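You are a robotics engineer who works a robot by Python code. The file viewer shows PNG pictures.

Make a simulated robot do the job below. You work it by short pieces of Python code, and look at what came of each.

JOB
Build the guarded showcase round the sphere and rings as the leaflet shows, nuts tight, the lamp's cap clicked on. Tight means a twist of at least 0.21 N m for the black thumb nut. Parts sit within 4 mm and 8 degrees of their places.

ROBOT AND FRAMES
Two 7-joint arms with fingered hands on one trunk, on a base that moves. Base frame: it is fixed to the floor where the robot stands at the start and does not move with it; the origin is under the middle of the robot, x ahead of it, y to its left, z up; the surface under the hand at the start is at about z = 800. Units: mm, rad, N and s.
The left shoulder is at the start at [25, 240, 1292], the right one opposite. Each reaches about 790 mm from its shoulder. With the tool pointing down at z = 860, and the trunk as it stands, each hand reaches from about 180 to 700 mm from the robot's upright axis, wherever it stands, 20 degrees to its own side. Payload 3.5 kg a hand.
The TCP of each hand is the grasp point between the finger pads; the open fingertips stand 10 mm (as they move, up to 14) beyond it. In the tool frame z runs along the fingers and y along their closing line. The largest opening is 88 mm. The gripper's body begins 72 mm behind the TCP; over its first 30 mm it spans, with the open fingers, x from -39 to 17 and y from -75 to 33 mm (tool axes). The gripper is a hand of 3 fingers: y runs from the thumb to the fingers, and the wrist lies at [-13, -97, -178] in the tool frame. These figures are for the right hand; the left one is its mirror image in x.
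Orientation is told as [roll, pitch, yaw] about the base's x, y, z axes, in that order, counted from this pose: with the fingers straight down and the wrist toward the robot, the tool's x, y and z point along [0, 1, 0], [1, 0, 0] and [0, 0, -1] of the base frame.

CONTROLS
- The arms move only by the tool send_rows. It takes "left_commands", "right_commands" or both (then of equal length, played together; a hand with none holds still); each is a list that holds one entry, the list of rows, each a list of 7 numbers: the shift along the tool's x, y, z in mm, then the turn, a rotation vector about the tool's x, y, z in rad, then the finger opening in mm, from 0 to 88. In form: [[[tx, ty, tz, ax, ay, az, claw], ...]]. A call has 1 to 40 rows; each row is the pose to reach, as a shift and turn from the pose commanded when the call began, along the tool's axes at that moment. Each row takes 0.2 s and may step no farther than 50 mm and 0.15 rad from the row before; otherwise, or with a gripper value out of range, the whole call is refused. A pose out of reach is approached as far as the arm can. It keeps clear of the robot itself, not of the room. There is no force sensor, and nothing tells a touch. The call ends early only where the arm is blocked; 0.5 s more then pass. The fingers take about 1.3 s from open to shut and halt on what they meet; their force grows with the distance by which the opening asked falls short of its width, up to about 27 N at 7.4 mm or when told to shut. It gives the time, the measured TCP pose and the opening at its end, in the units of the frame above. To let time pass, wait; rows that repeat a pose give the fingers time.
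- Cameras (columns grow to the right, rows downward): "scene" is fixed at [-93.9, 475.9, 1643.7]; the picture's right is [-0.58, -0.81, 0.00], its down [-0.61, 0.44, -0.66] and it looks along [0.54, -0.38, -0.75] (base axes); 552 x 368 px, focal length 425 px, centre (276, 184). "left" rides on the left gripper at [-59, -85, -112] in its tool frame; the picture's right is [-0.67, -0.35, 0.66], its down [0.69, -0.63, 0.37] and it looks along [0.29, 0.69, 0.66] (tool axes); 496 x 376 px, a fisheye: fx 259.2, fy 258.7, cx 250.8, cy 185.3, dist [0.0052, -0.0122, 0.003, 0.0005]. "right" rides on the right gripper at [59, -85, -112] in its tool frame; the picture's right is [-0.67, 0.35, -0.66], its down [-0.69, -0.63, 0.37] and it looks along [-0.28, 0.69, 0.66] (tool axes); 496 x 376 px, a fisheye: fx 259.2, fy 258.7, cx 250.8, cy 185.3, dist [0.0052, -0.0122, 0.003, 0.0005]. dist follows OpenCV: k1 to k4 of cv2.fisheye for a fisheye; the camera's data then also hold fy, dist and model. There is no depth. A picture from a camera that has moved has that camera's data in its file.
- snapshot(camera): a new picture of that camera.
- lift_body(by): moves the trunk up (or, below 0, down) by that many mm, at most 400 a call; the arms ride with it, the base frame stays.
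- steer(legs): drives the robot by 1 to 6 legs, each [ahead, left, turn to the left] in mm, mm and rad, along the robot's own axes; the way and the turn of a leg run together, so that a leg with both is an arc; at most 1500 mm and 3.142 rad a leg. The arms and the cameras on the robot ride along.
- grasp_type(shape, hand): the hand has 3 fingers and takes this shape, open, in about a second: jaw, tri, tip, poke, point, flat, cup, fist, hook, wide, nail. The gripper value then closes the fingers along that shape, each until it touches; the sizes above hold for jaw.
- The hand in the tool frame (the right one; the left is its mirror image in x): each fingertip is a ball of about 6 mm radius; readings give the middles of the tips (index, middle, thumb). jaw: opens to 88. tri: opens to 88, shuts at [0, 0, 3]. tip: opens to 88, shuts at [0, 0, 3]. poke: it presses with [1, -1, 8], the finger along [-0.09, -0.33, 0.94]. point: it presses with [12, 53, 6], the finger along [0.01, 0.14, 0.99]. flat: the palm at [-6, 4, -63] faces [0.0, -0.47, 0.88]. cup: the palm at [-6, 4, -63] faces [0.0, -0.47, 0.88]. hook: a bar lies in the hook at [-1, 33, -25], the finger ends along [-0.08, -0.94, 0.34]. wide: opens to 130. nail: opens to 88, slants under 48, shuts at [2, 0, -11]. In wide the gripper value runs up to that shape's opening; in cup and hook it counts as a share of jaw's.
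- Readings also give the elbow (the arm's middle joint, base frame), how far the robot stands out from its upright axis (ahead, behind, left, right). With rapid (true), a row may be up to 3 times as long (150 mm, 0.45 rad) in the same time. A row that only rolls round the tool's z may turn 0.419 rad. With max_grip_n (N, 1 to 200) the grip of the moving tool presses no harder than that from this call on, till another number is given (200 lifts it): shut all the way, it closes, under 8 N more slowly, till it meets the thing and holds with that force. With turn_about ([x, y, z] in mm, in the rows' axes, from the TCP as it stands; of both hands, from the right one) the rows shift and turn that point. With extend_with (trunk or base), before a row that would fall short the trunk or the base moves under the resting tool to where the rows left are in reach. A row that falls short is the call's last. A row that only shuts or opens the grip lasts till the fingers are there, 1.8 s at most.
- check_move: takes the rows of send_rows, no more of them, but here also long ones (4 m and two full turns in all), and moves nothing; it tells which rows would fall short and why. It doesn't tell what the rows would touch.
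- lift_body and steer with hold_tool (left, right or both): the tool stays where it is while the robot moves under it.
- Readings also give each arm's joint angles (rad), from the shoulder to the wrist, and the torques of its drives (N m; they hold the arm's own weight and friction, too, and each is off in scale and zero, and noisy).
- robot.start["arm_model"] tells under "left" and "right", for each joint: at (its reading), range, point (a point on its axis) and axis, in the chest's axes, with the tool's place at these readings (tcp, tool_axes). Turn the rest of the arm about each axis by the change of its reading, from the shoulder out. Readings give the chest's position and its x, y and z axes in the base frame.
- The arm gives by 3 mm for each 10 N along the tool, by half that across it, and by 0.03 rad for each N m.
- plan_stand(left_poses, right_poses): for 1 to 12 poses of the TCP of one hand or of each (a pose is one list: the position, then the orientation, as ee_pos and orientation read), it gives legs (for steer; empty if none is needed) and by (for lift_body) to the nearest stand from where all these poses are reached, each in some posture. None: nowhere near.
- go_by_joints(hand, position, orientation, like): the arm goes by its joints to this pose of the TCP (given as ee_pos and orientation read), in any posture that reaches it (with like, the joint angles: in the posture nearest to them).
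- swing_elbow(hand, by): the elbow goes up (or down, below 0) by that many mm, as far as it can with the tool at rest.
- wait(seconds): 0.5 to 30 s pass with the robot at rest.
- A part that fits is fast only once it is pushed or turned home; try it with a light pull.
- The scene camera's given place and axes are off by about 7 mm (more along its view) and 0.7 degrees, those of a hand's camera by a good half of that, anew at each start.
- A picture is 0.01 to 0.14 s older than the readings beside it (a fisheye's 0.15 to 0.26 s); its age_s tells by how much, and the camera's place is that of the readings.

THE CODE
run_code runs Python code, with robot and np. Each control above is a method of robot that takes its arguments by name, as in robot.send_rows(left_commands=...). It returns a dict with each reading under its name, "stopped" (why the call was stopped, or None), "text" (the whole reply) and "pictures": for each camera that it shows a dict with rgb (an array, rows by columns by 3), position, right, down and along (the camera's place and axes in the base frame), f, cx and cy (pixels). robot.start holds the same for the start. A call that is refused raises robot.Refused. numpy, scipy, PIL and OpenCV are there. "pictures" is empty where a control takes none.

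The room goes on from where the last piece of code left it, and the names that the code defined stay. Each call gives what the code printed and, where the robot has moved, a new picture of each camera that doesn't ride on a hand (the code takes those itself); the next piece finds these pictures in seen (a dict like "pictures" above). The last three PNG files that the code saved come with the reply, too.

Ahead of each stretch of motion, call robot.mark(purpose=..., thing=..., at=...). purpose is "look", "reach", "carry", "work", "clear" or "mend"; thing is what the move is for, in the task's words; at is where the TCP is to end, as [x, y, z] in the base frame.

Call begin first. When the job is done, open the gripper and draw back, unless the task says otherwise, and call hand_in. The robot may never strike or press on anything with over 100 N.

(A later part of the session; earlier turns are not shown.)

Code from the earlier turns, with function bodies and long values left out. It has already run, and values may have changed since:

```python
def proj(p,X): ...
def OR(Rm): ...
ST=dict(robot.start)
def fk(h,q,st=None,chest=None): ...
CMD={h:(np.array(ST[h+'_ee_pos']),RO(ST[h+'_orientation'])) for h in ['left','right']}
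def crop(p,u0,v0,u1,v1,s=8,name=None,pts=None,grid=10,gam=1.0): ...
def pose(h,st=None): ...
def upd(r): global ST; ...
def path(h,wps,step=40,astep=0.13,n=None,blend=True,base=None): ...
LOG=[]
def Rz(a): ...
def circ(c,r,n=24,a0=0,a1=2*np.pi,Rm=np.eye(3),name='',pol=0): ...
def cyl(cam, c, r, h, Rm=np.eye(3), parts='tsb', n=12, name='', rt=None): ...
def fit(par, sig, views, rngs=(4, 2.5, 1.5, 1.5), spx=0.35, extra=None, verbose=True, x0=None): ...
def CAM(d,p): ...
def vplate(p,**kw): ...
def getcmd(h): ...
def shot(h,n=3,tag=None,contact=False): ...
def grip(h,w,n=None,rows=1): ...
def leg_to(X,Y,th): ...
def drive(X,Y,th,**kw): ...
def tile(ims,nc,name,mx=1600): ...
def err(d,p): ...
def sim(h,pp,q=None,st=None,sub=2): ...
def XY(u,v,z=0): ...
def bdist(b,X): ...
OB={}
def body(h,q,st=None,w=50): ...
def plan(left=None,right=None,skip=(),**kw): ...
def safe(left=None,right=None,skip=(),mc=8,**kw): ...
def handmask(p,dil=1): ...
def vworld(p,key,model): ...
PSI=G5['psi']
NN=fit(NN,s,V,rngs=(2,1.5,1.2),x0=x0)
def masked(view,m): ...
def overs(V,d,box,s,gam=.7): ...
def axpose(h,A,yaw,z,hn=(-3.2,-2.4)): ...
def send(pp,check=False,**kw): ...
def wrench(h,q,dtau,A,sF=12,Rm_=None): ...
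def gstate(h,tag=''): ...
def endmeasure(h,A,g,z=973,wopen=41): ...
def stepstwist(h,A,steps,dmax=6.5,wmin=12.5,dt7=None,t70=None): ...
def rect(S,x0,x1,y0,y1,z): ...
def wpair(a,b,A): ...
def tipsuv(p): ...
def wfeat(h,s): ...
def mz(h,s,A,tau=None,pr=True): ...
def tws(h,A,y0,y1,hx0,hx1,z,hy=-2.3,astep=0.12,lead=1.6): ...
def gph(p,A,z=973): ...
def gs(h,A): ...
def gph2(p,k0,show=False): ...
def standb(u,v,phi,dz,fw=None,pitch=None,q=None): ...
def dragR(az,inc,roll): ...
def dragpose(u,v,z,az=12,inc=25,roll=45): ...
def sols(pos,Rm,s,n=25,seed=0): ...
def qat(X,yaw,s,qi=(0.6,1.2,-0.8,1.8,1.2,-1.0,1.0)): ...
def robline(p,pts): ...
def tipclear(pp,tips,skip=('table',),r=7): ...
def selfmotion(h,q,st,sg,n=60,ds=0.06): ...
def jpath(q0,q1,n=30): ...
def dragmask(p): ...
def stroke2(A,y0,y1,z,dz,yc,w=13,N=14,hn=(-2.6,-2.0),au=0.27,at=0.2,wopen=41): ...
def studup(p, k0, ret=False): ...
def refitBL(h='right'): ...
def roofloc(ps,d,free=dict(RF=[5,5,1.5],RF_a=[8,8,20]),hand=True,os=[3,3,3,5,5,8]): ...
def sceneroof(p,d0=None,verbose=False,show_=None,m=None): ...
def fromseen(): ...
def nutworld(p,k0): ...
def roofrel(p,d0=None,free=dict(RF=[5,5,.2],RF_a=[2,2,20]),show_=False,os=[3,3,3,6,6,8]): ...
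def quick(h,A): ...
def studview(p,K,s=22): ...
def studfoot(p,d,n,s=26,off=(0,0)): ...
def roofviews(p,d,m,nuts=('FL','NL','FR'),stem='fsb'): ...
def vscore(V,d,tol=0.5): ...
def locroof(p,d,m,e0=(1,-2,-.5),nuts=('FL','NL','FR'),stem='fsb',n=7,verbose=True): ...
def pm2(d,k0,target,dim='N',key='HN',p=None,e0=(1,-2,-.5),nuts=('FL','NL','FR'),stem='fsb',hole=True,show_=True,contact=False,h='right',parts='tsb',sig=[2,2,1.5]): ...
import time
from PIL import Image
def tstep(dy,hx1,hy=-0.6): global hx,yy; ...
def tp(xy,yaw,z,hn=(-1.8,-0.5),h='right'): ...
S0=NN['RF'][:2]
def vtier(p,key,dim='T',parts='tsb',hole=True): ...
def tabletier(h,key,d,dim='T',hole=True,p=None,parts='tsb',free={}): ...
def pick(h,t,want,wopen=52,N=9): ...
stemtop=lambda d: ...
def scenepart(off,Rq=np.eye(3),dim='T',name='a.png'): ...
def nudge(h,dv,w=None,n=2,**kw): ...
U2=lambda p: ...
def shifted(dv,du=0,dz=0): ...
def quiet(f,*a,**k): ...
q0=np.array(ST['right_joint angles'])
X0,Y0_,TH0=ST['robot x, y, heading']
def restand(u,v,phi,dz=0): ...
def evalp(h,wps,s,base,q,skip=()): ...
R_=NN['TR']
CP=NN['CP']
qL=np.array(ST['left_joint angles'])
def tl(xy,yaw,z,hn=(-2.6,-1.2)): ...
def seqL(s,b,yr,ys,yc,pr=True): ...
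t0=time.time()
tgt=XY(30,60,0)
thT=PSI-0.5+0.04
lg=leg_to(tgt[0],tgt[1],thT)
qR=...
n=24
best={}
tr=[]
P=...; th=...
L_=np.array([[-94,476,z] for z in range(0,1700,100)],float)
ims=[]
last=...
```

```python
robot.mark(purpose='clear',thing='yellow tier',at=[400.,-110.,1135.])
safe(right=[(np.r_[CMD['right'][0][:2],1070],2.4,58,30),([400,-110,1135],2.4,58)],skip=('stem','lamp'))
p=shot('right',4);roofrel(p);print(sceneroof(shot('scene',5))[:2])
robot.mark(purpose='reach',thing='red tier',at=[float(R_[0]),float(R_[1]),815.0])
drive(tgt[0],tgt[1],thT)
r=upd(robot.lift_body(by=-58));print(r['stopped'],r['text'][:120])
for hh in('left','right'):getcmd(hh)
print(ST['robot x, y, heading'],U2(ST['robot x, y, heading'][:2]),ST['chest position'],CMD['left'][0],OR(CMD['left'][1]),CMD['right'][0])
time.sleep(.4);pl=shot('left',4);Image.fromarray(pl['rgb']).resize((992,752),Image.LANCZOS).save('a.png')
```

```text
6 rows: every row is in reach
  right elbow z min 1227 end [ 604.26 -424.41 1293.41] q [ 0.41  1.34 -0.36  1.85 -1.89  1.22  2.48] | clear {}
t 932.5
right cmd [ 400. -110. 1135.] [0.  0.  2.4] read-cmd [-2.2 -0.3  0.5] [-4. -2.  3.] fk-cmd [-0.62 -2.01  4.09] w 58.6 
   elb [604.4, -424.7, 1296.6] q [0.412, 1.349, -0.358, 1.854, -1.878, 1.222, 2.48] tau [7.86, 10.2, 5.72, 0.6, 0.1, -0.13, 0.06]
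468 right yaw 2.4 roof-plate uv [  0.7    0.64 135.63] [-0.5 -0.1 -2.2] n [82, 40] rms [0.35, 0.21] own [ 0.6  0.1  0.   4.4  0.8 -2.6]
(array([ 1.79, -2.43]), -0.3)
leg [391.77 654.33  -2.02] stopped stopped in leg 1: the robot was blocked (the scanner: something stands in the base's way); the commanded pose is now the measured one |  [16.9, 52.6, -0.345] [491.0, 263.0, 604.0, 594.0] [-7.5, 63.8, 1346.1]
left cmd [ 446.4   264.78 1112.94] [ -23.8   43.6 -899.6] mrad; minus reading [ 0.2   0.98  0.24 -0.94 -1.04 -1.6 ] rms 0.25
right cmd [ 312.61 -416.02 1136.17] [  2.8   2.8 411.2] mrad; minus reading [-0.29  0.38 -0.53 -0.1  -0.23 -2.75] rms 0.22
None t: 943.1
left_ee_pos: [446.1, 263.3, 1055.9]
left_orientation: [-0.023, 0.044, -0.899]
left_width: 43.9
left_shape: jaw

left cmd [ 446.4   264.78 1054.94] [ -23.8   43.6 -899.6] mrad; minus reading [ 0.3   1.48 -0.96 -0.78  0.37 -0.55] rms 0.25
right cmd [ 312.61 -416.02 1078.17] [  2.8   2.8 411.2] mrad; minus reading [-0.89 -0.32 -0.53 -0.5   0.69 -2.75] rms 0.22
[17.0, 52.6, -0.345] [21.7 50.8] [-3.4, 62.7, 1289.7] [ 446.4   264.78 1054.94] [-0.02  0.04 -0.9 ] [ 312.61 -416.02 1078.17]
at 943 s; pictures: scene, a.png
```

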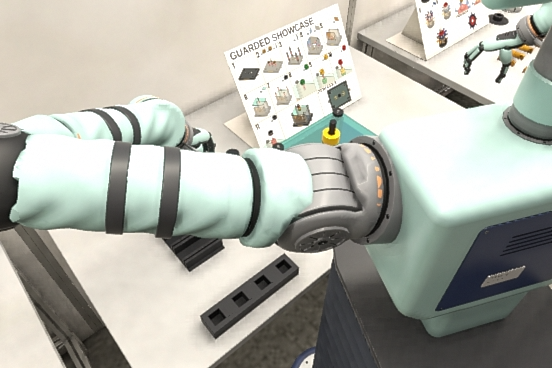

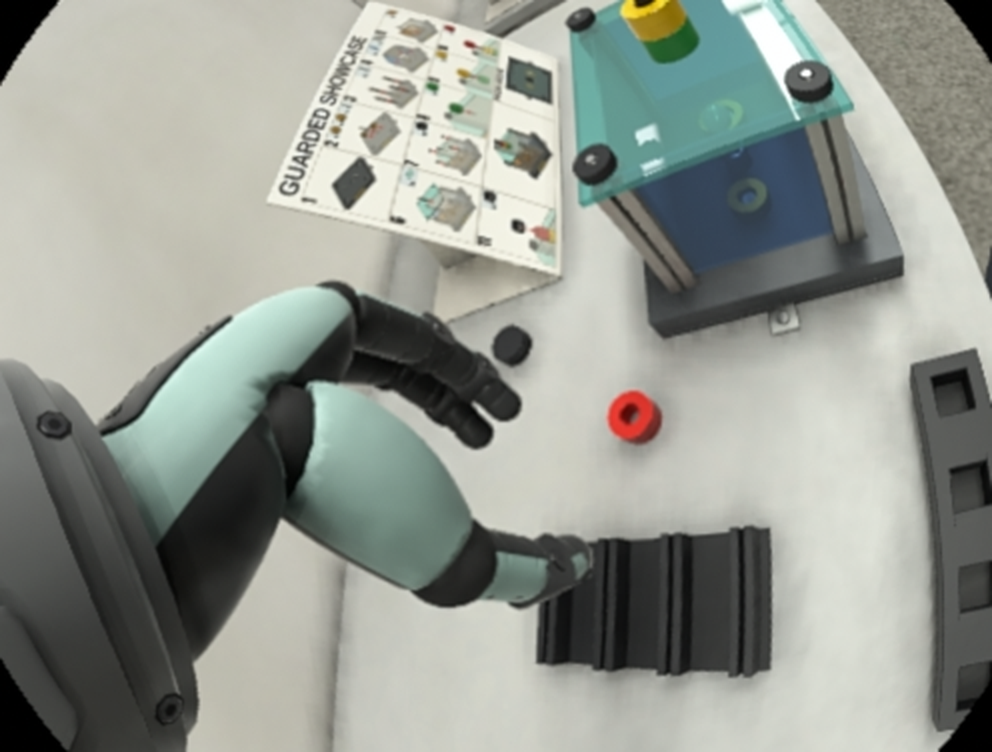

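```python
handmask(pl);m=pl['mask'].copy()
dl,V=locroof(pl,NN,m,(0,0,0),('FL','NL','FR'),'s')
V2=V+[vtier(pl,'TR'),vtier(pl,'CP','C',hole=False),masked(vplate(pl,pegs='',centre=False,holes=()),m)]
overs(V2,dl,(0,0,496,376),2.5).save('a.png');print(err(dl,pl))
qL=np.array(ST['left_joint angles'])
for ya in((-0.8,-1.0,-0.6),(-0.8,-0.8,-0.4),(-0.7,-0.7,-0.25)):
    print(ya);seqL(ST,CMD['left'],*ya)
```

```text
loc [(167, [0.4, -1.4, 0.2]), (167, [0.4, -1.4, 0.2]), (167, [0.4, -1.4, 0.2]), (167, [0.4, -1.4, 0.2])]
[ 0.43 -1.44  0.22]
(-0.8, -1.0, -0.6)
    toRed {'n': 9, 'e': np.float64(0.5), 'sw': (307, 461), 'mg': 0.27, 'cl': (55, 'prack:thumbroot'), 'ms': 0.21} [ 0.37  0.9  -0.83  1.54  0.95 -0.67  0.4 ]
    toStem {'n': 13, 'e': np.float64(0.5), 'sw': (326, 448), 'mg': 0.34, 'cl': (60, ''), 'ms': 0.12} [ 0.9   0.69 -0.99  2.06  1.15 -1.51  1.18]
    toCap {'n': 13, 'e': np.float64(0.5), 'sw': (345, 580), 'mg': 0.43, 'cl': (33, 'leaflet:knuckle'), 'ms': 0.22} [ 0.86  0.42 -0.89  0.56  1.25 -0.56  0.06]
    capOn {'n': 12, 'e': np.float64(0.5), 'sw': (344, 569), 'mg': 0.42, 'cl': (37, 'leaflet:knuckle'), 'ms': 0.22} [ 0.93  0.71 -1.    2.07  1.19 -1.52  1.21]
(-0.8, -0.8, -0.4)
    toRed {'n': 9, 'e': np.float64(0.5), 'sw': (307, 461), 'mg': 0.27, 'cl': (55, 'prack:thumbroot'), 'ms': 0.21} [ 0.37  0.9  -0.83  1.54  0.95 -0.67  0.4 ]
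    toStem {'n': 13, 'e': np.float64(0.5), 'sw': (320, 448), 'mg': 0.32, 'cl': (60, ''), 'ms': 0.15} [ 0.92  0.66 -1.03  2.07  1.11 -1.67  1.48]
    toCap {'n': 13, 'e': np.float64(0.1), 'sw': (341, 575), 'mg': 0.41, 'cl': (37, 'leaflet:knuckle'), 'ms': 0.21} [ 0.86  0.44 -0.98  0.64  0.94 -0.6   0.62]
    capOn {'n': 12, 'e': np.float64(0.5), 'sw': (340, 564), 'mg': 0.4, 'cl': (39, 'leaflet:knuckle'), 'ms': 0.22} [ 0.93  0.66 -1.01  2.09  1.15 -1.71  1.5 ]
(-0.7, -0.7, -0.25)
    toRed {'n': 9, 'e': np.float64(0.5), 'sw': (306, 456), 'mg': 0.27, 'cl': (57, 'prack:thumbroot'), 'ms': 0.21} [ 0.36  0.89 -0.83  1.57  0.82 -0.71  0.61]
    toStem {'n': 13, 'e': np.float64(0.5), 'sw': (317, 443), 'mg': 0.31, 'cl': (60, ''), 'ms': 0.15} [ 0.93  0.64 -1.04  2.08  1.1  -1.76  1.63]
    toCap {'n': 13, 'e': np.float64(0.0), 'sw': (340, 574), 'mg': 0.41, 'cl': (40, 'leaflet:knuckle'), 'ms': 0.21} [ 0.87  0.43 -1.02  0.66  0.79 -0.68  0.95]
    capOn {'n': 12, 'e': np.float64(0.5), 'sw': (339, 562), 'mg': 0.4, 'cl': (42, 'leaflet:knuckle'), 'ms': 0.21} [ 0.94  0.63 -1.01  2.09  1.15 -1.81  1.64]
at 943 s; pictures: a.png
```

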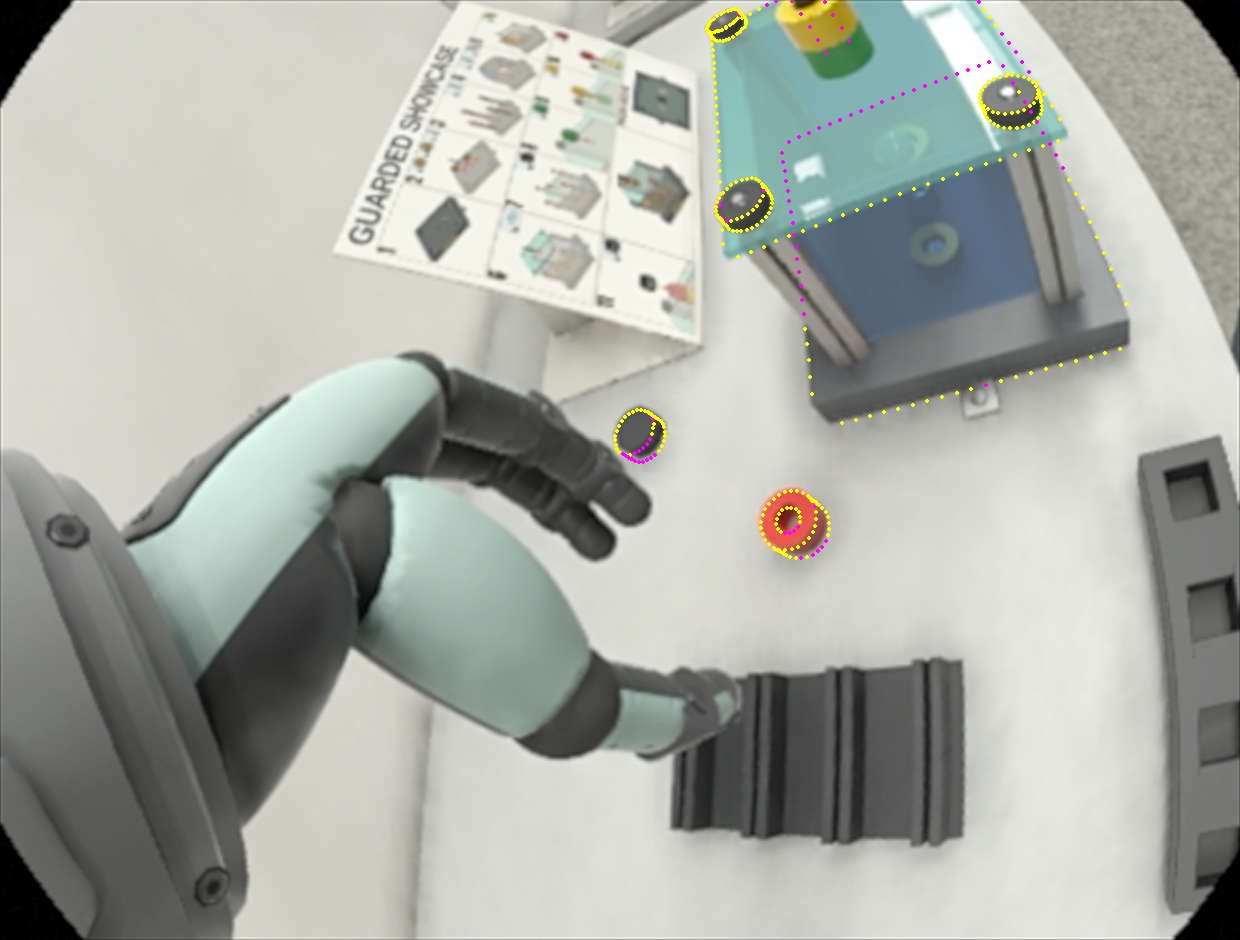

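```python
yr=-0.8
safe(left=[(tl(R_+[-15,22],yr,985),yr,56),(tl(R_,yr,900),yr,60),(tl(R_,yr,848),yr,60)],skip=('red',))
time.sleep(.4)
dR,t,p=tabletier('left','TR',NN)
```

```text
8 rows: every row is in reach
  left elbow z min 1125 end [ 298.87  451.72 1124.65] q [ 0.38  0.97 -0.81  1.65  0.98 -0.75  0.47] | clear {}
t 945.9
left cmd [528.42 164.81 848.  ] [ 0.   0.  -0.8] read-cmd [ 0.38  1.59 -0.6 ] [ 4.  1. -5.] fk-cmd [-2.37  1.75  2.44] w 58.1 
   elb [302.7, 455.9, 1128.1] q [0.391, 0.995, -0.834, 1.681, 0.97, -0.738, 0.503] tau [13.18, 6.25, 5.01, 2.68, 0.2, 0.35, -0.27]
err [-0.64  1.51 -0.6 ] TR [530.27 167.77] table point in tool [ 2.73  0.82 48.08] tcp [528.8 166.4 847.4] cmd [528.42 164.81 848.  ]
at 946 s; pictures: scene, a.png
```

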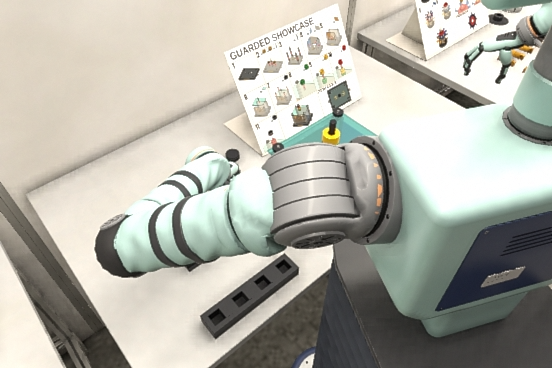

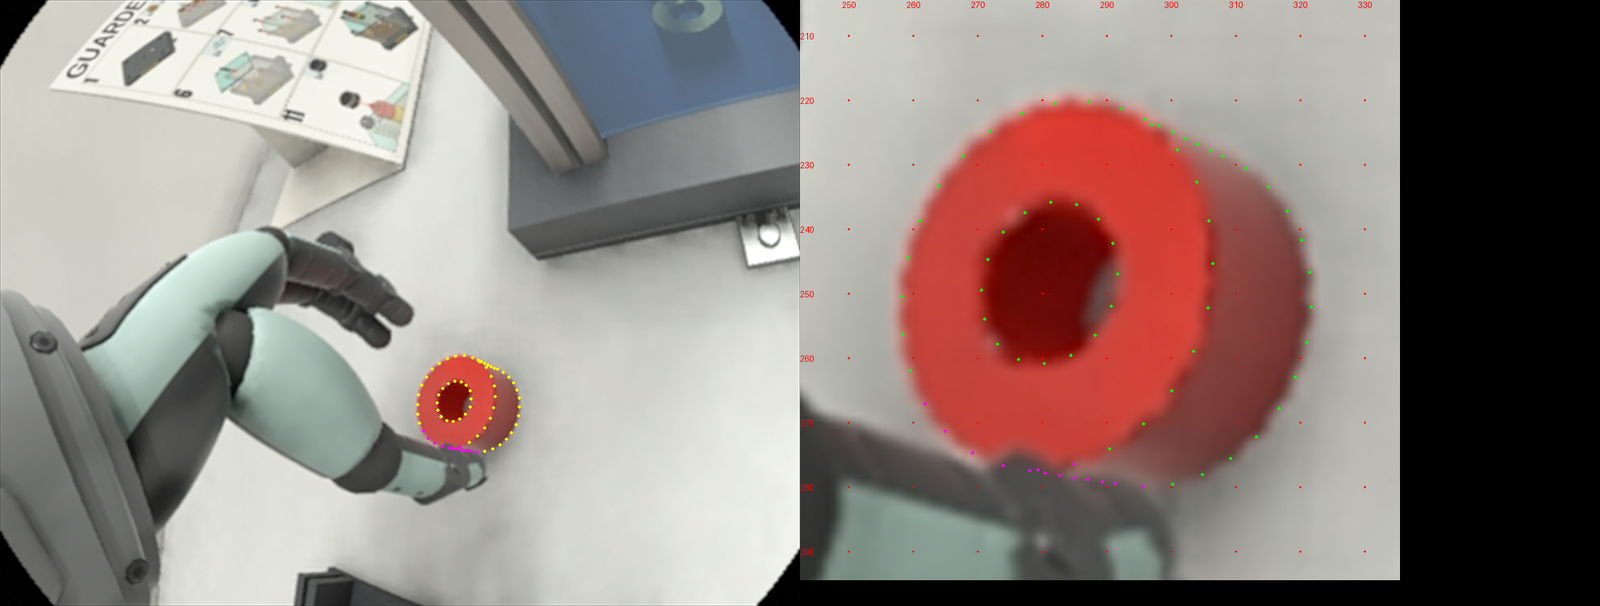

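```python
p=pick('left',t,(2.4,-0.8,15.5))
dR,t,p=tabletier('left','TR',dR)
grip('left',30,6)
assert ST['left_width']>31
robot.mark(purpose='carry',thing='red tier',at=[float(S0[0]),float(S0[1]),1024.0])
OB.pop('red',None)
c0=CMD['left'][0];ys=-0.9
wps=[(c0+[0,0,25],yr,30,20),(c0+[-3,0,165],yr,30),(tl(S0*.45+R_*.55,-0.85,1070),-0.85,30),(tl(S0+[10,20],ys,1074),ys,30),(tl(S0,ys,1066),ys,30,20)]
safe(left=wps,skip=('table','stem','lamp'))
time.sleep(.4);print(ST['left_fingertips'])
dd,c,Rq=pm2(NN,(2.6,-1.0,t[2]),stemtop,dim='T',key='HT',e0=(0,0,0),nuts=('FL','NL','FR','NR'),stem='s',h='left')
```

```text
t 947.2
left cmd [529.78 163.87 815.42] [ 0.   0.  -0.8] read-cmd [-0.38 -0.47 -0.32] [ 4.  1. -5.] fk-cmd [-2.38  0.94  1.94] w 51.1 
   elb [301.6, 442.1, 1115.4] q [0.389, 0.927, -0.864, 1.566, 0.942, -0.661, 0.435] tau [12.47, 5.63, 5.24, 3.01, 0.11, 0.21, -0.19]
err [-0.4   0.07  1.85] TR [529.87 166.  ] table point in tool [ 1.75 -1.09 17.96] tcp [529.4 163.4 815.1] cmd [529.78 163.87 815.42]
grip left 35.1 [[-5.3, 23.3, 3.3], [9.1, 24.3, 2.5], [0.9, -24.3, 2.8]]
14 rows: every row is in reach
  left elbow z min 1118 end [ 409.07  311.63 1189.75] q [ 1.01  0.72 -0.99  2.12  1.26 -1.66  1.41] | clear {}
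t 951.9
left cmd [ 418.   -51.3 1066. ] [ 0.   0.  -0.9] read-cmd [ 1.1 -1.4 -0.8] [4. 2. 3.] fk-cmd [-2.24 -0.38  2.05] w 32.6 
   elb [411.6, 312.1, 1192.1] q [1.03, 0.726, -1.004, 2.128, 1.269, -1.662, 1.429] tau [16.63, 2.81, 5.62, 1.67, -0.07, 0.15, -0.27]
[[-5.5, 22.3, 3.0], [8.6, 23.1, 2.7], [0.7, -23.8, 4.2]]
  loc [(138, [1.6, 0.3, 0.1]), (138, [1.6, 0.3, 0.1]), (138, [1.6, 0.3, 0.1]), (138, [1.6, 0.3, 0.1])]
err [1.62 0.32 0.12] in tool [ 2.67 -0.67 15.93] [18.  4.] | bottom - target [2.21 0.42 7.22] tilt [  9. -26.]
at 952 s; pictures: scene, a.png
```

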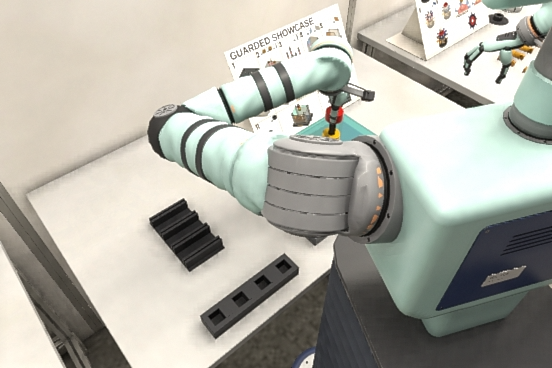

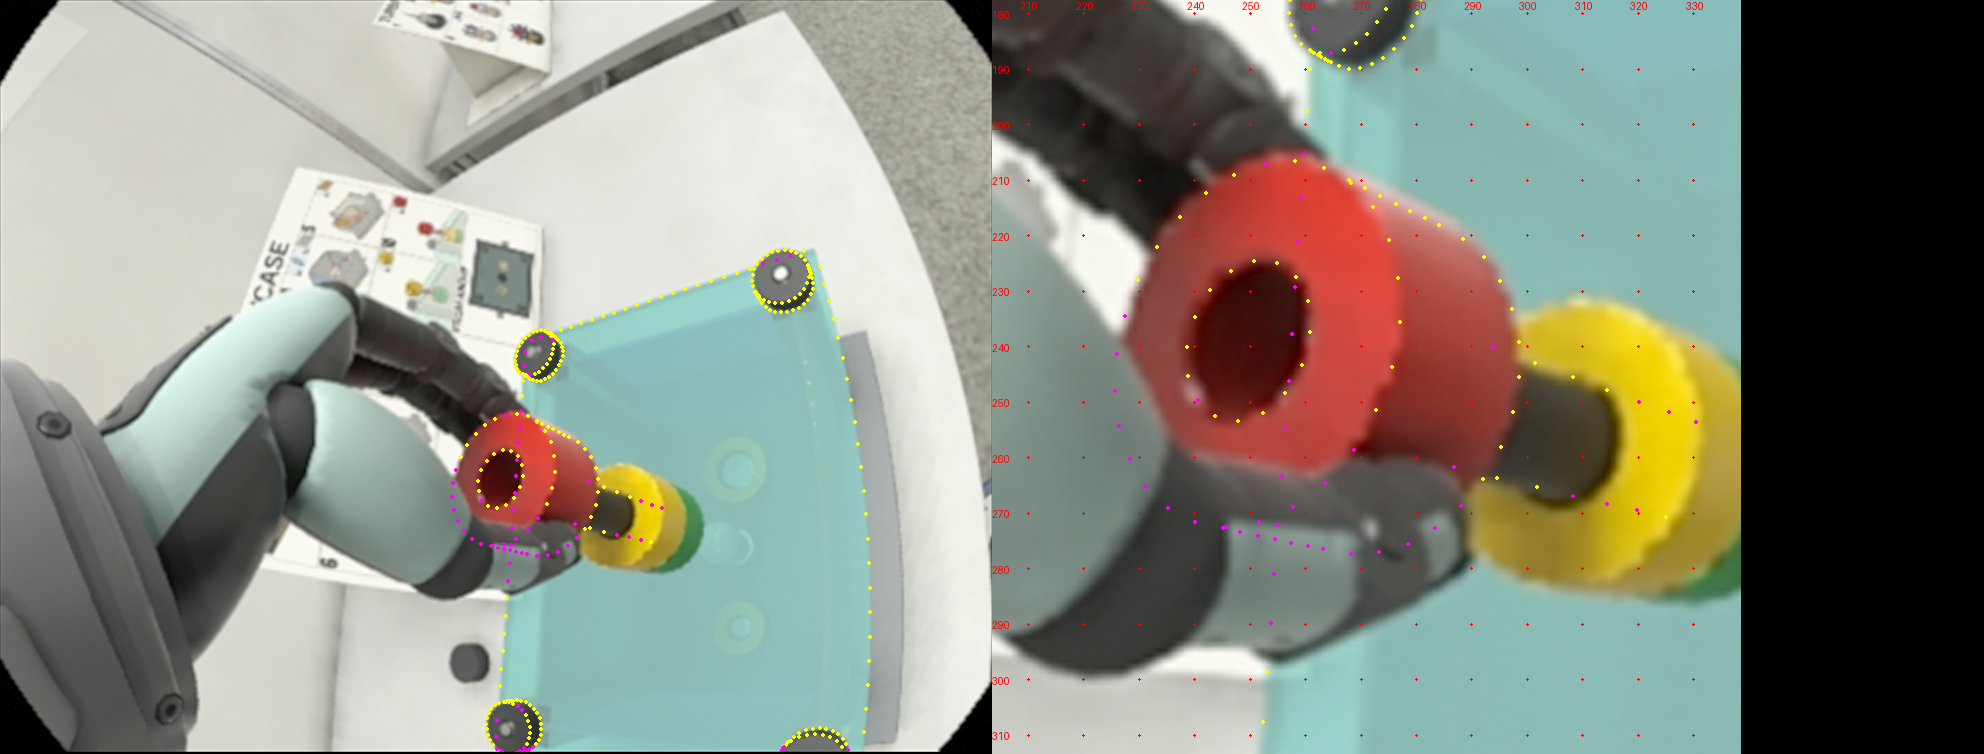

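```python
nudge('left',(-2.0,-0.4,-4));time.sleep(.3)
dd,c,Rq=pm2(NN,dd['HT'],stemtop,dim='T',key='HT',e0=(1,0,0),nuts=('FL','NL','FR','NR'),stem='s',h='left')
tau0=np.array(ST['left_joint torques'])
s=shot('scene',8)
tile([crop(s,315,95,350,145,16,grid=5)],1,'b.png')
def rowcen(s,v0,v1,mode):
    a=s['rgb'].astype(float);o=[]
    for v in range(v0,v1):
        r=a[v,320:347]
        f={'red':np.clip(r[:,0]-r[:,1]-15,0,45),'yel':np.clip((r[:,0]+r[:,1])/2-r[:,2]-25,0,60),'dark':np.clip(130-r.max(1),0,70)}[mode]
        if f.sum()>0:o.append((v,round(320+(f*np.arange(27)).sum()/f.sum(),2),round(f.sum()/f.max(),1)))
    return o
print(rowcen(s,108,124,'red'));print(rowcen(s,122,132,'dark'));print(rowcen(s,130,138,'yel'))
cam=CAM(NN,s);print([np.round(proj(cam,np.r_[S0,z]),2) for z in(1008,1030,1043,1055)])
```

```text
loc [(122, [0.9, -1.2, 1.6]), (122, [0.9, -1.2, 1.6]), (122, [0.9, -1.2, 1.6]), (122, [0.9, -1.2, 1.6])]
err [ 0.95 -1.17  1.62] in tool [ 2.73 -0.6  16.28] [24.  8.] | bottom - target [-0.39 -1.55  4.37] tilt [ 10. -29.]
[(108, np.float64(339.03), np.float64(4.1)), (109, np.float64(337.52), np.float64(7.2)), (110, np.float64(336.4), np.float64(8.8)), (111, np.float64(336.66), np.float64(10.6)), (112, np.float64(336.13), np.float64(11.3)), (113, np.float64(335.96), np.float64(11.6)), (114, np.float64(336.16), np.float64(11.4)), (115, np.float64(336.1), np.float64(10.5)), (116, np.float64(335.86), np.float64(9.6)), (117, np.float64(335.96), np.float64(9.3)), (118, np.float64(335.79), np.float64(8.9)), (119, np.float64(335.73), np.float64(8.8)), (120, np.float64(335.78), np.float64(8.6)), (121, np.float64(336.23), np.float64(7.9)), (122, np.float64(336.98), np.float64(6.4)), (123, np.float64(337.44), np.float64(4.0))]
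[(122, np.float64(333.7), np.float64(7.1)), (123, np.float64(334.52), np.float64(8.2)), (124, np.float64(333.72), np.float64(7.7)), (125, np.float64(332.34), np.float64(6.9)), (126, np.float64(332.04), np.float64(6.5)), (127, np.float64(331.93), np.float64(6.4)), (128, np.float64(331.76), np.float64(5.7)), (129, np.float64(331.65), np.float64(5.7)), (130, np.float64(331.51), np.float64(5.9)), (131, np.float64(331.1), np.float64(5.9))]
[(130, np.float64(330.76), np.float64(9.9)), (131, np.float64(331.04), np.float64(11.0)), (132, np.float64(331.24), np.float64(11.6)), (133, np.float64(330.99), np.float64(12.0)), (134, np.float64(330.9), np.float64(14.4)), (135, np.float64(330.85), np.float64(17.4)), (136, np.float64(331.42), np.float64(15.8)), (137, np.float64(333.02), np.float64(11.7))]
[array([331.06, 132.84]), array([332.02, 125.46]), array([332.61, 120.98]), array([333.15, 116.76])]
at 953 s; pictures: scene, a.png, b.png
```

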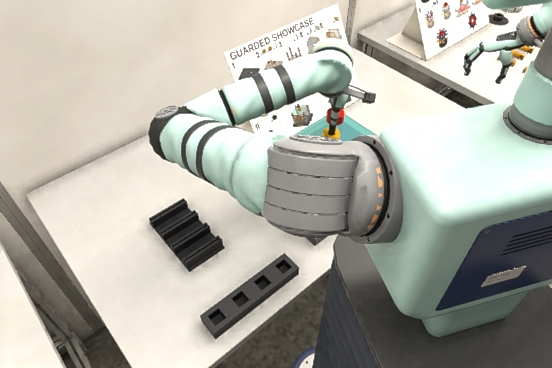

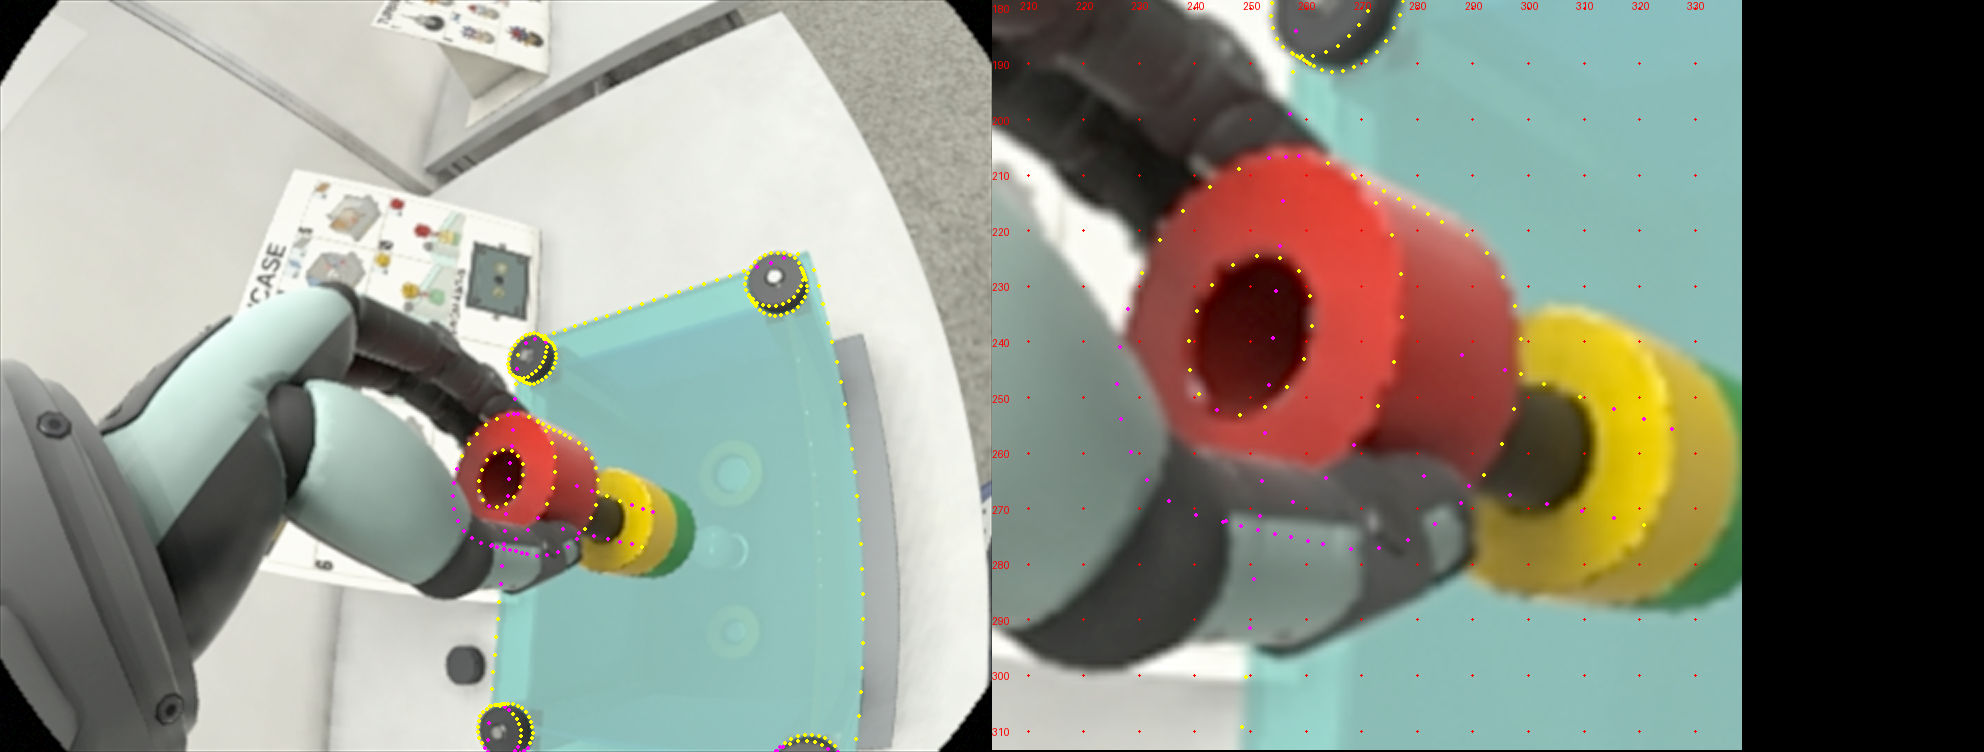

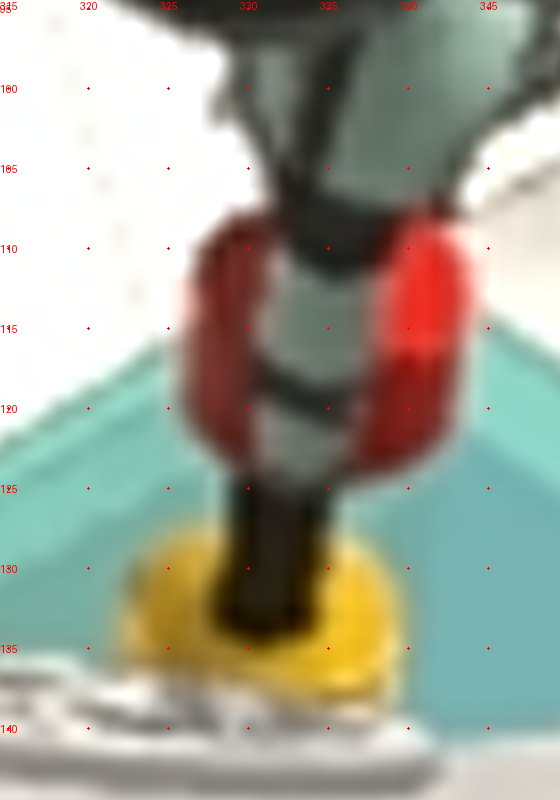

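```python
pr=shot('right',6);cam=CAM(NN,pr);uv=proj(cam,np.r_[S0,1040]);print(uv,pr['position'])
Image.fromarray(pr['rgb']).resize((992,752),Image.LANCZOS).save('a.png')
if 0<uv[0]<496 and 0<uv[1]<376:crop(pr,uv[0]-35,uv[1]-35,uv[0]+35,uv[1]+35,12,'b.png',pts=[proj(cam,np.r_[S0,z]) for z in(965,986,1008,1030,1043,1047,1068)])
```

```text
[150.92 -33.51] [ 211.93 -397.06 1190.27]
at 953 s; pictures: a.png
```

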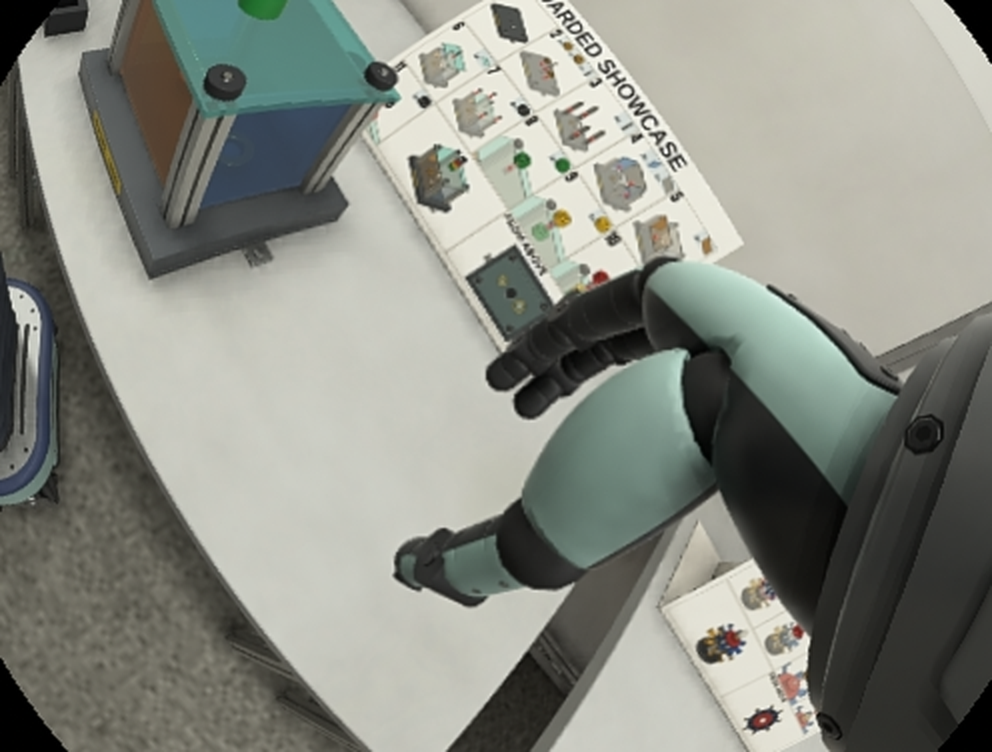

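```python
p0,Rm=CMD['left']
send({'left':[(p0+v,Rm,30.) for v in np.array([[.5,1.8,-1],[.5,1.8,-3],[.5,1.8,-5.5],[.5,1.8,-8],[.5,1.8,-10.5]])]});time.sleep(.3)
dd,c,Rq=pm2(NN,dd['HT'],stemtop,dim='T',key='HT',e0=(1,0,0),nuts=('FL','NL','FR','NR'),stem='s',h='left',contact=True)
print(ST['left_width'],ST['left_fingertips'],pose('left')[0]-CMD['left'][0])
x=wrench('left',ST['left_joint angles'],np.array(ST['left_joint torques'])-tau0,c)
```

```text
loc [(118, [0.1, -0.5, 1.6]), (113, [0.1, -0.3, 1.6]), (112, [0.1, -0.3, 1.6]), (112, [0.1, -0.3, 1.6])]
err [ 0.06 -0.52  1.58] in tool [ 2.99 -1.61 14.54] [15. 60.] | bottom - target [-1.19  1.84 -4.43] tilt [-38. -54.]
33.2 [[-5.3, 22.8, 2.9], [8.6, 23.1, 2.7], [-0.9, -23.3, 2.5]] [-0.   0.4  0.4]
  hand pushes with [-0.08 -0.95 -0.4  -0.07 -0.01 -0.12] ± [0.53 0.06]
at 954 s; pictures: scene, a.png
```

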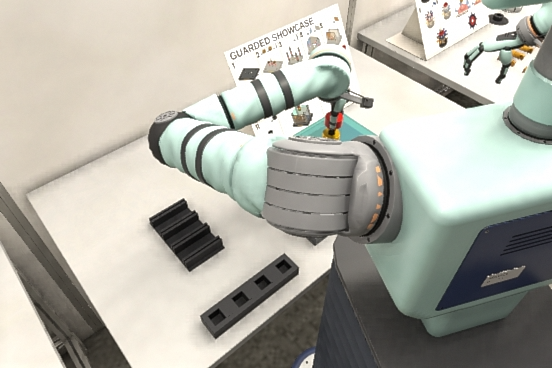

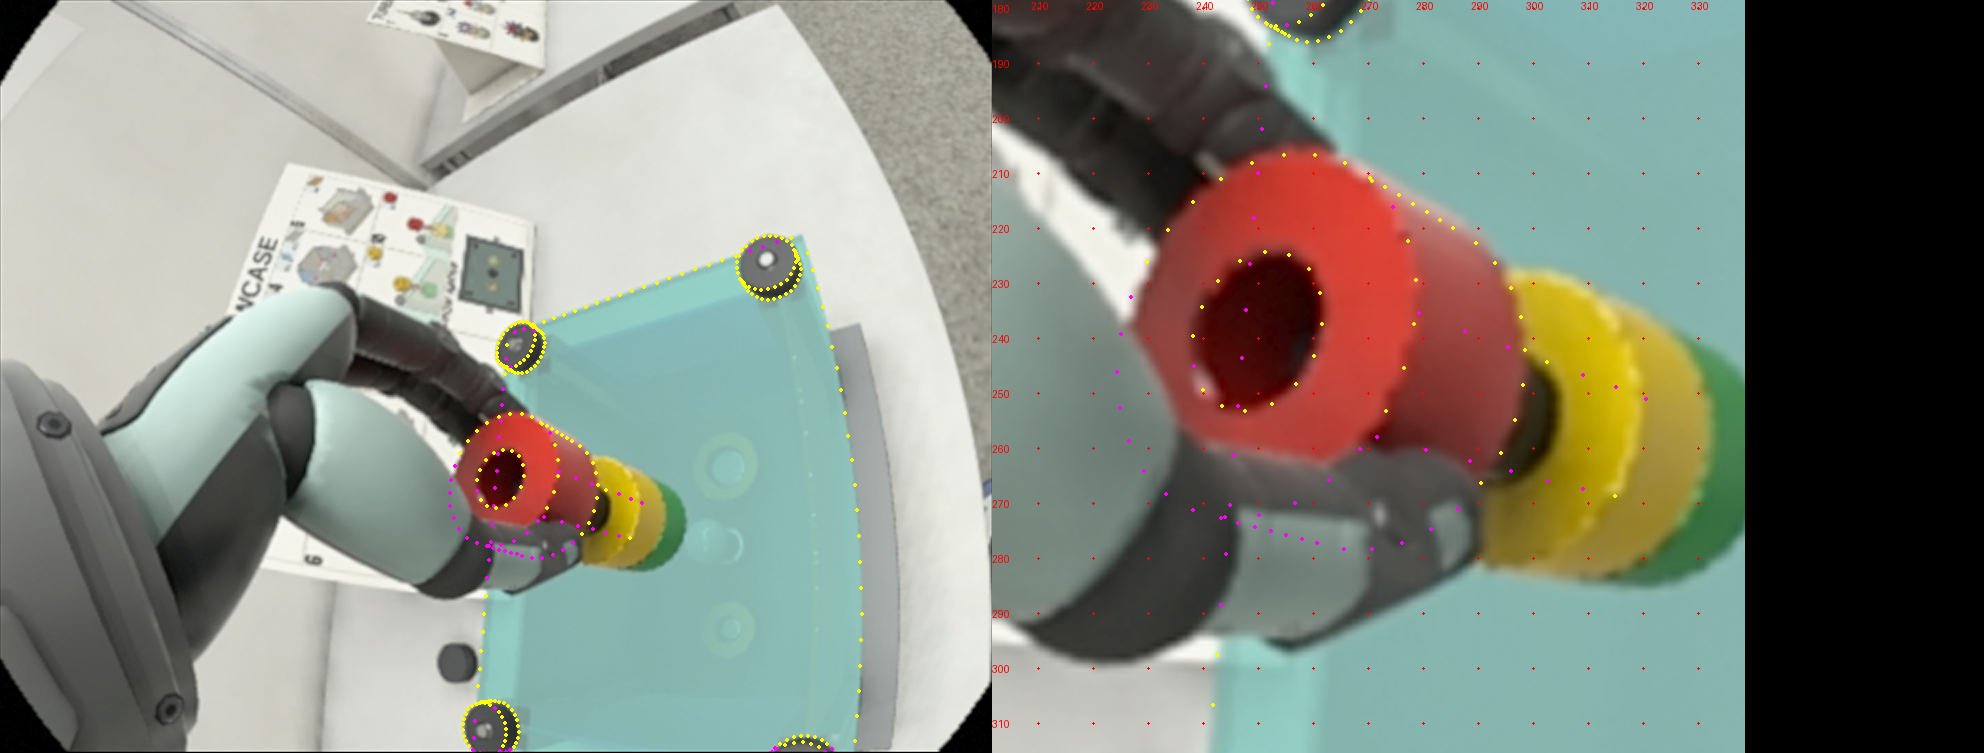

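```python
nudge('left',(0.3,-0.6,-14),n=3)
x=wrench('left',ST['left_joint angles'],np.array(ST['left_joint torques'])-tau0,c)
assert np.linalg.norm(x[:3])<5
p0,Rm=CMD['left']
send({'left':[(p0+[0,0,z],Rm,30.) for z in(-7,-12,-14.5)]})
print(ST['left_width'],ST['left_fingertips'],pose('left')[0]-CMD['left'][0],CMD['left'][0])
x=wrench('left',ST['left_joint angles'],np.array(ST['left_joint torques'])-tau0,c)
grip('left',56,200);time.sleep(.4)
p=shot('left',4);Image.fromarray(p['rgb']).resize((992,752),Image.LANCZOS).save('a.png')
c0=CMD['left'][0];yc=-0.35
wps=[(np.r_[c0[:2],1066],ys,58,25),(tl(S0*.55+CP*.45+[0,25],-0.6,1050),-0.6,58),(tl(CP+[-25,5],yc,930),yc,58),(tl(CP,yc,875),yc,60),(tl(CP,yc,842),yc,60)]
plan(left=wps+[(tl(CP,yc,807),yc,52)],skip=('stem','lamp','cap','table'))
print(send({'left':path('left',wps+[(tl(CP,yc,805),yc,52)],base=CMD['left'])},True))
```

```text
hand pushes with [-1.88 -0.41  0.39 -0.14  0.01  0.04] ± [0.56 0.06]
33.1 [[-5.3, 22.8, 2.9], [8.6, 23.1, 2.7], [-0.9, -23.3, 2.5]] [-0.8 -0.4  1.6] [ 416.8  -50.5 1023. ]
  hand pushes with [-1.1  -1.57 -5.3  -0.14 -0.02 -0.06] ± [0.59 0.06]
grip left 56.9 [[-4.9, 34.0, 3.4], [8.3, 33.0, 3.7], [-0.3, -34.6, 2.5]]
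14 rows: every row is in reach
  left elbow z min 1120 end [ 374.4   259.44 1119.78] q [ 0.86  0.45 -1.01  0.68  0.88 -0.62  0.76] | clear {'leaflet': (39, 'knuckle', 11)}
every row is in reach
left fingertips at the last pose, as now bent (base frame): [[704.0, 60.0, 802.0], [708.0, 73.0, 802.0], [641.0, 88.0, 802.0]]
at 957 s; pictures: scene, a.png
```

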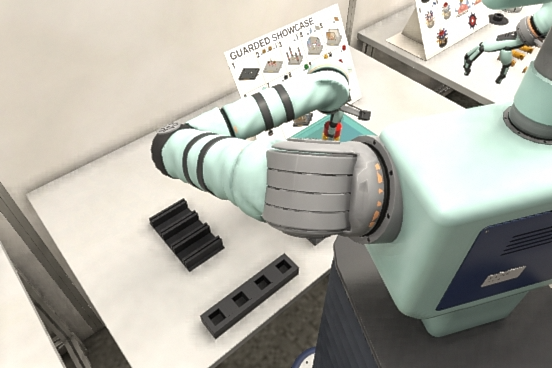

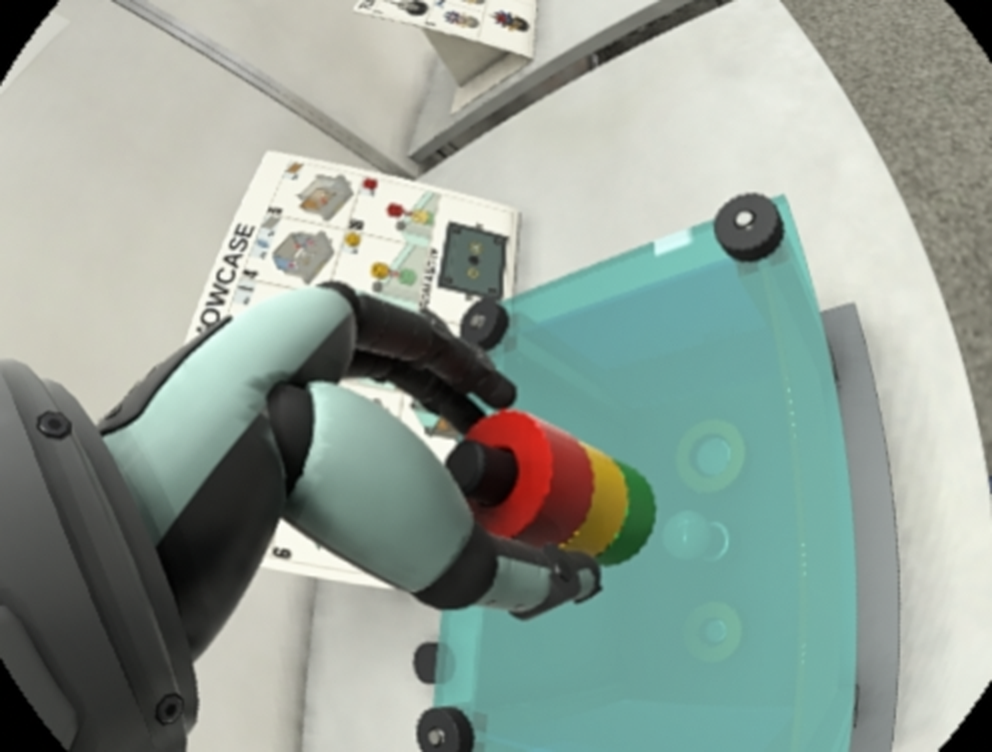

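```python
def vstack(p,cap=False):
    def m(d,cam,c,Rm):
        o=[]
        for k,kk in enumerate(('K1','K2','K3')):
            cc=c+Rm@np.array([d[kk][0],d[kk][1],k*d['TH']]);o+=cyl(cam,cc,d['T_r'],d['TH'],Rm,parts=('tsb' if k==2 and not cap else 'sb'),n=14)
        if cap:o+=cyl(cam,c+Rm@np.array(d['K4']),d['C_r'],d['C_h'],Rm,parts='tsb',n=14)
        else:o+=cyl(cam,c+Rm@np.array([0,0,3*d['TH']]),d['Rr'],d['SH']-3*d['TH'],Rm,parts='s',n=8)+[circ(c+Rm@np.array([0,0,d['SH']]),d['SR'],16,Rm=Rm)]
        return o
    return m
handmask(p);m=p['mask'].copy()
d1,V=locroof(p,NN,m,(0,0,0),('FL','NR','FR'),'s')
d1.update(K1=np.zeros(2),K2=np.zeros(2),K3=np.zeros(2),TH=21.7,SH=78.,SR=6.6)
Vs=masked(vworld(p,'RF',vstack(p)),m)
d1=fit(d1,dict(K1=.5,K2=.5,K3=.5,TH=1.,SH=2.,SR=1.),[Vs],rngs=(3,2,1.5),verbose=False)
print({k:np.round(d1[k],2) for k in('K1','K2','K3','TH','SH','SR')})
overs([Vs],d1,(215,190,345,300),8).save('b.png')
robot.mark(purpose='reach',thing='lamp cap',at=[float(CP[0]),float(CP[1]),810.0])
safe(left=wps,skip=('stem','lamp','cap'))
time.sleep(.4)
dC,t,p=tabletier('left','CP',NN,dim='C',hole=False,free=dict(C_r=.3,C_h=.7));print(dC['C_r'],dC['C_h'])
```

```text
loc [(100, [-0.4, 0.6, 0.7]), (100, [-0.4, 0.8, 0.8]), (100, [-0.4, 0.6, 0.7]), (100, [-0.4, 0.6, 0.7])]
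{'K1': array([0.35, 0.91]), 'K2': array([0.32, 0.72]), 'K3': array([0.44, 0.43]), 'TH': np.float64(21.43), 'SH': np.float64(77.44), 'SR': np.float64(7.08)}
13 rows: every row is in reach
  left elbow z min 1129 end [ 380.07  287.78 1129.12] q [ 0.85  0.55 -0.98  0.89  0.87 -0.77  0.88] | clear {'leaflet': (39, 'knuckle', 11)}
t 960.1
left cmd [673.89  76.13 842.  ] [ 0.    0.   -0.35] read-cmd [ 0.51  0.37 -0.2 ] [ 1.  1. -1.] fk-cmd [-1.79  2.58  2.32] w 60.7 
   elb [381.1, 293.8, 1127.3] q [0.829, 0.562, -0.949, 0.923, 0.859, -0.803, 0.881] tau [20.05, 3.98, 3.9, 2.45, 0.08, 0.21, -0.23]
err [0.49 1.42 1.41] CP [668.73  76.55] table point in tool [-2.91 -4.9  44.1 ] tcp [674.4  76.5 841.8] cmd [673.89  76.13 842.  ]
19.107817061230055 15.516066361561984
at 960 s; pictures: scene, b.png, a.png
```

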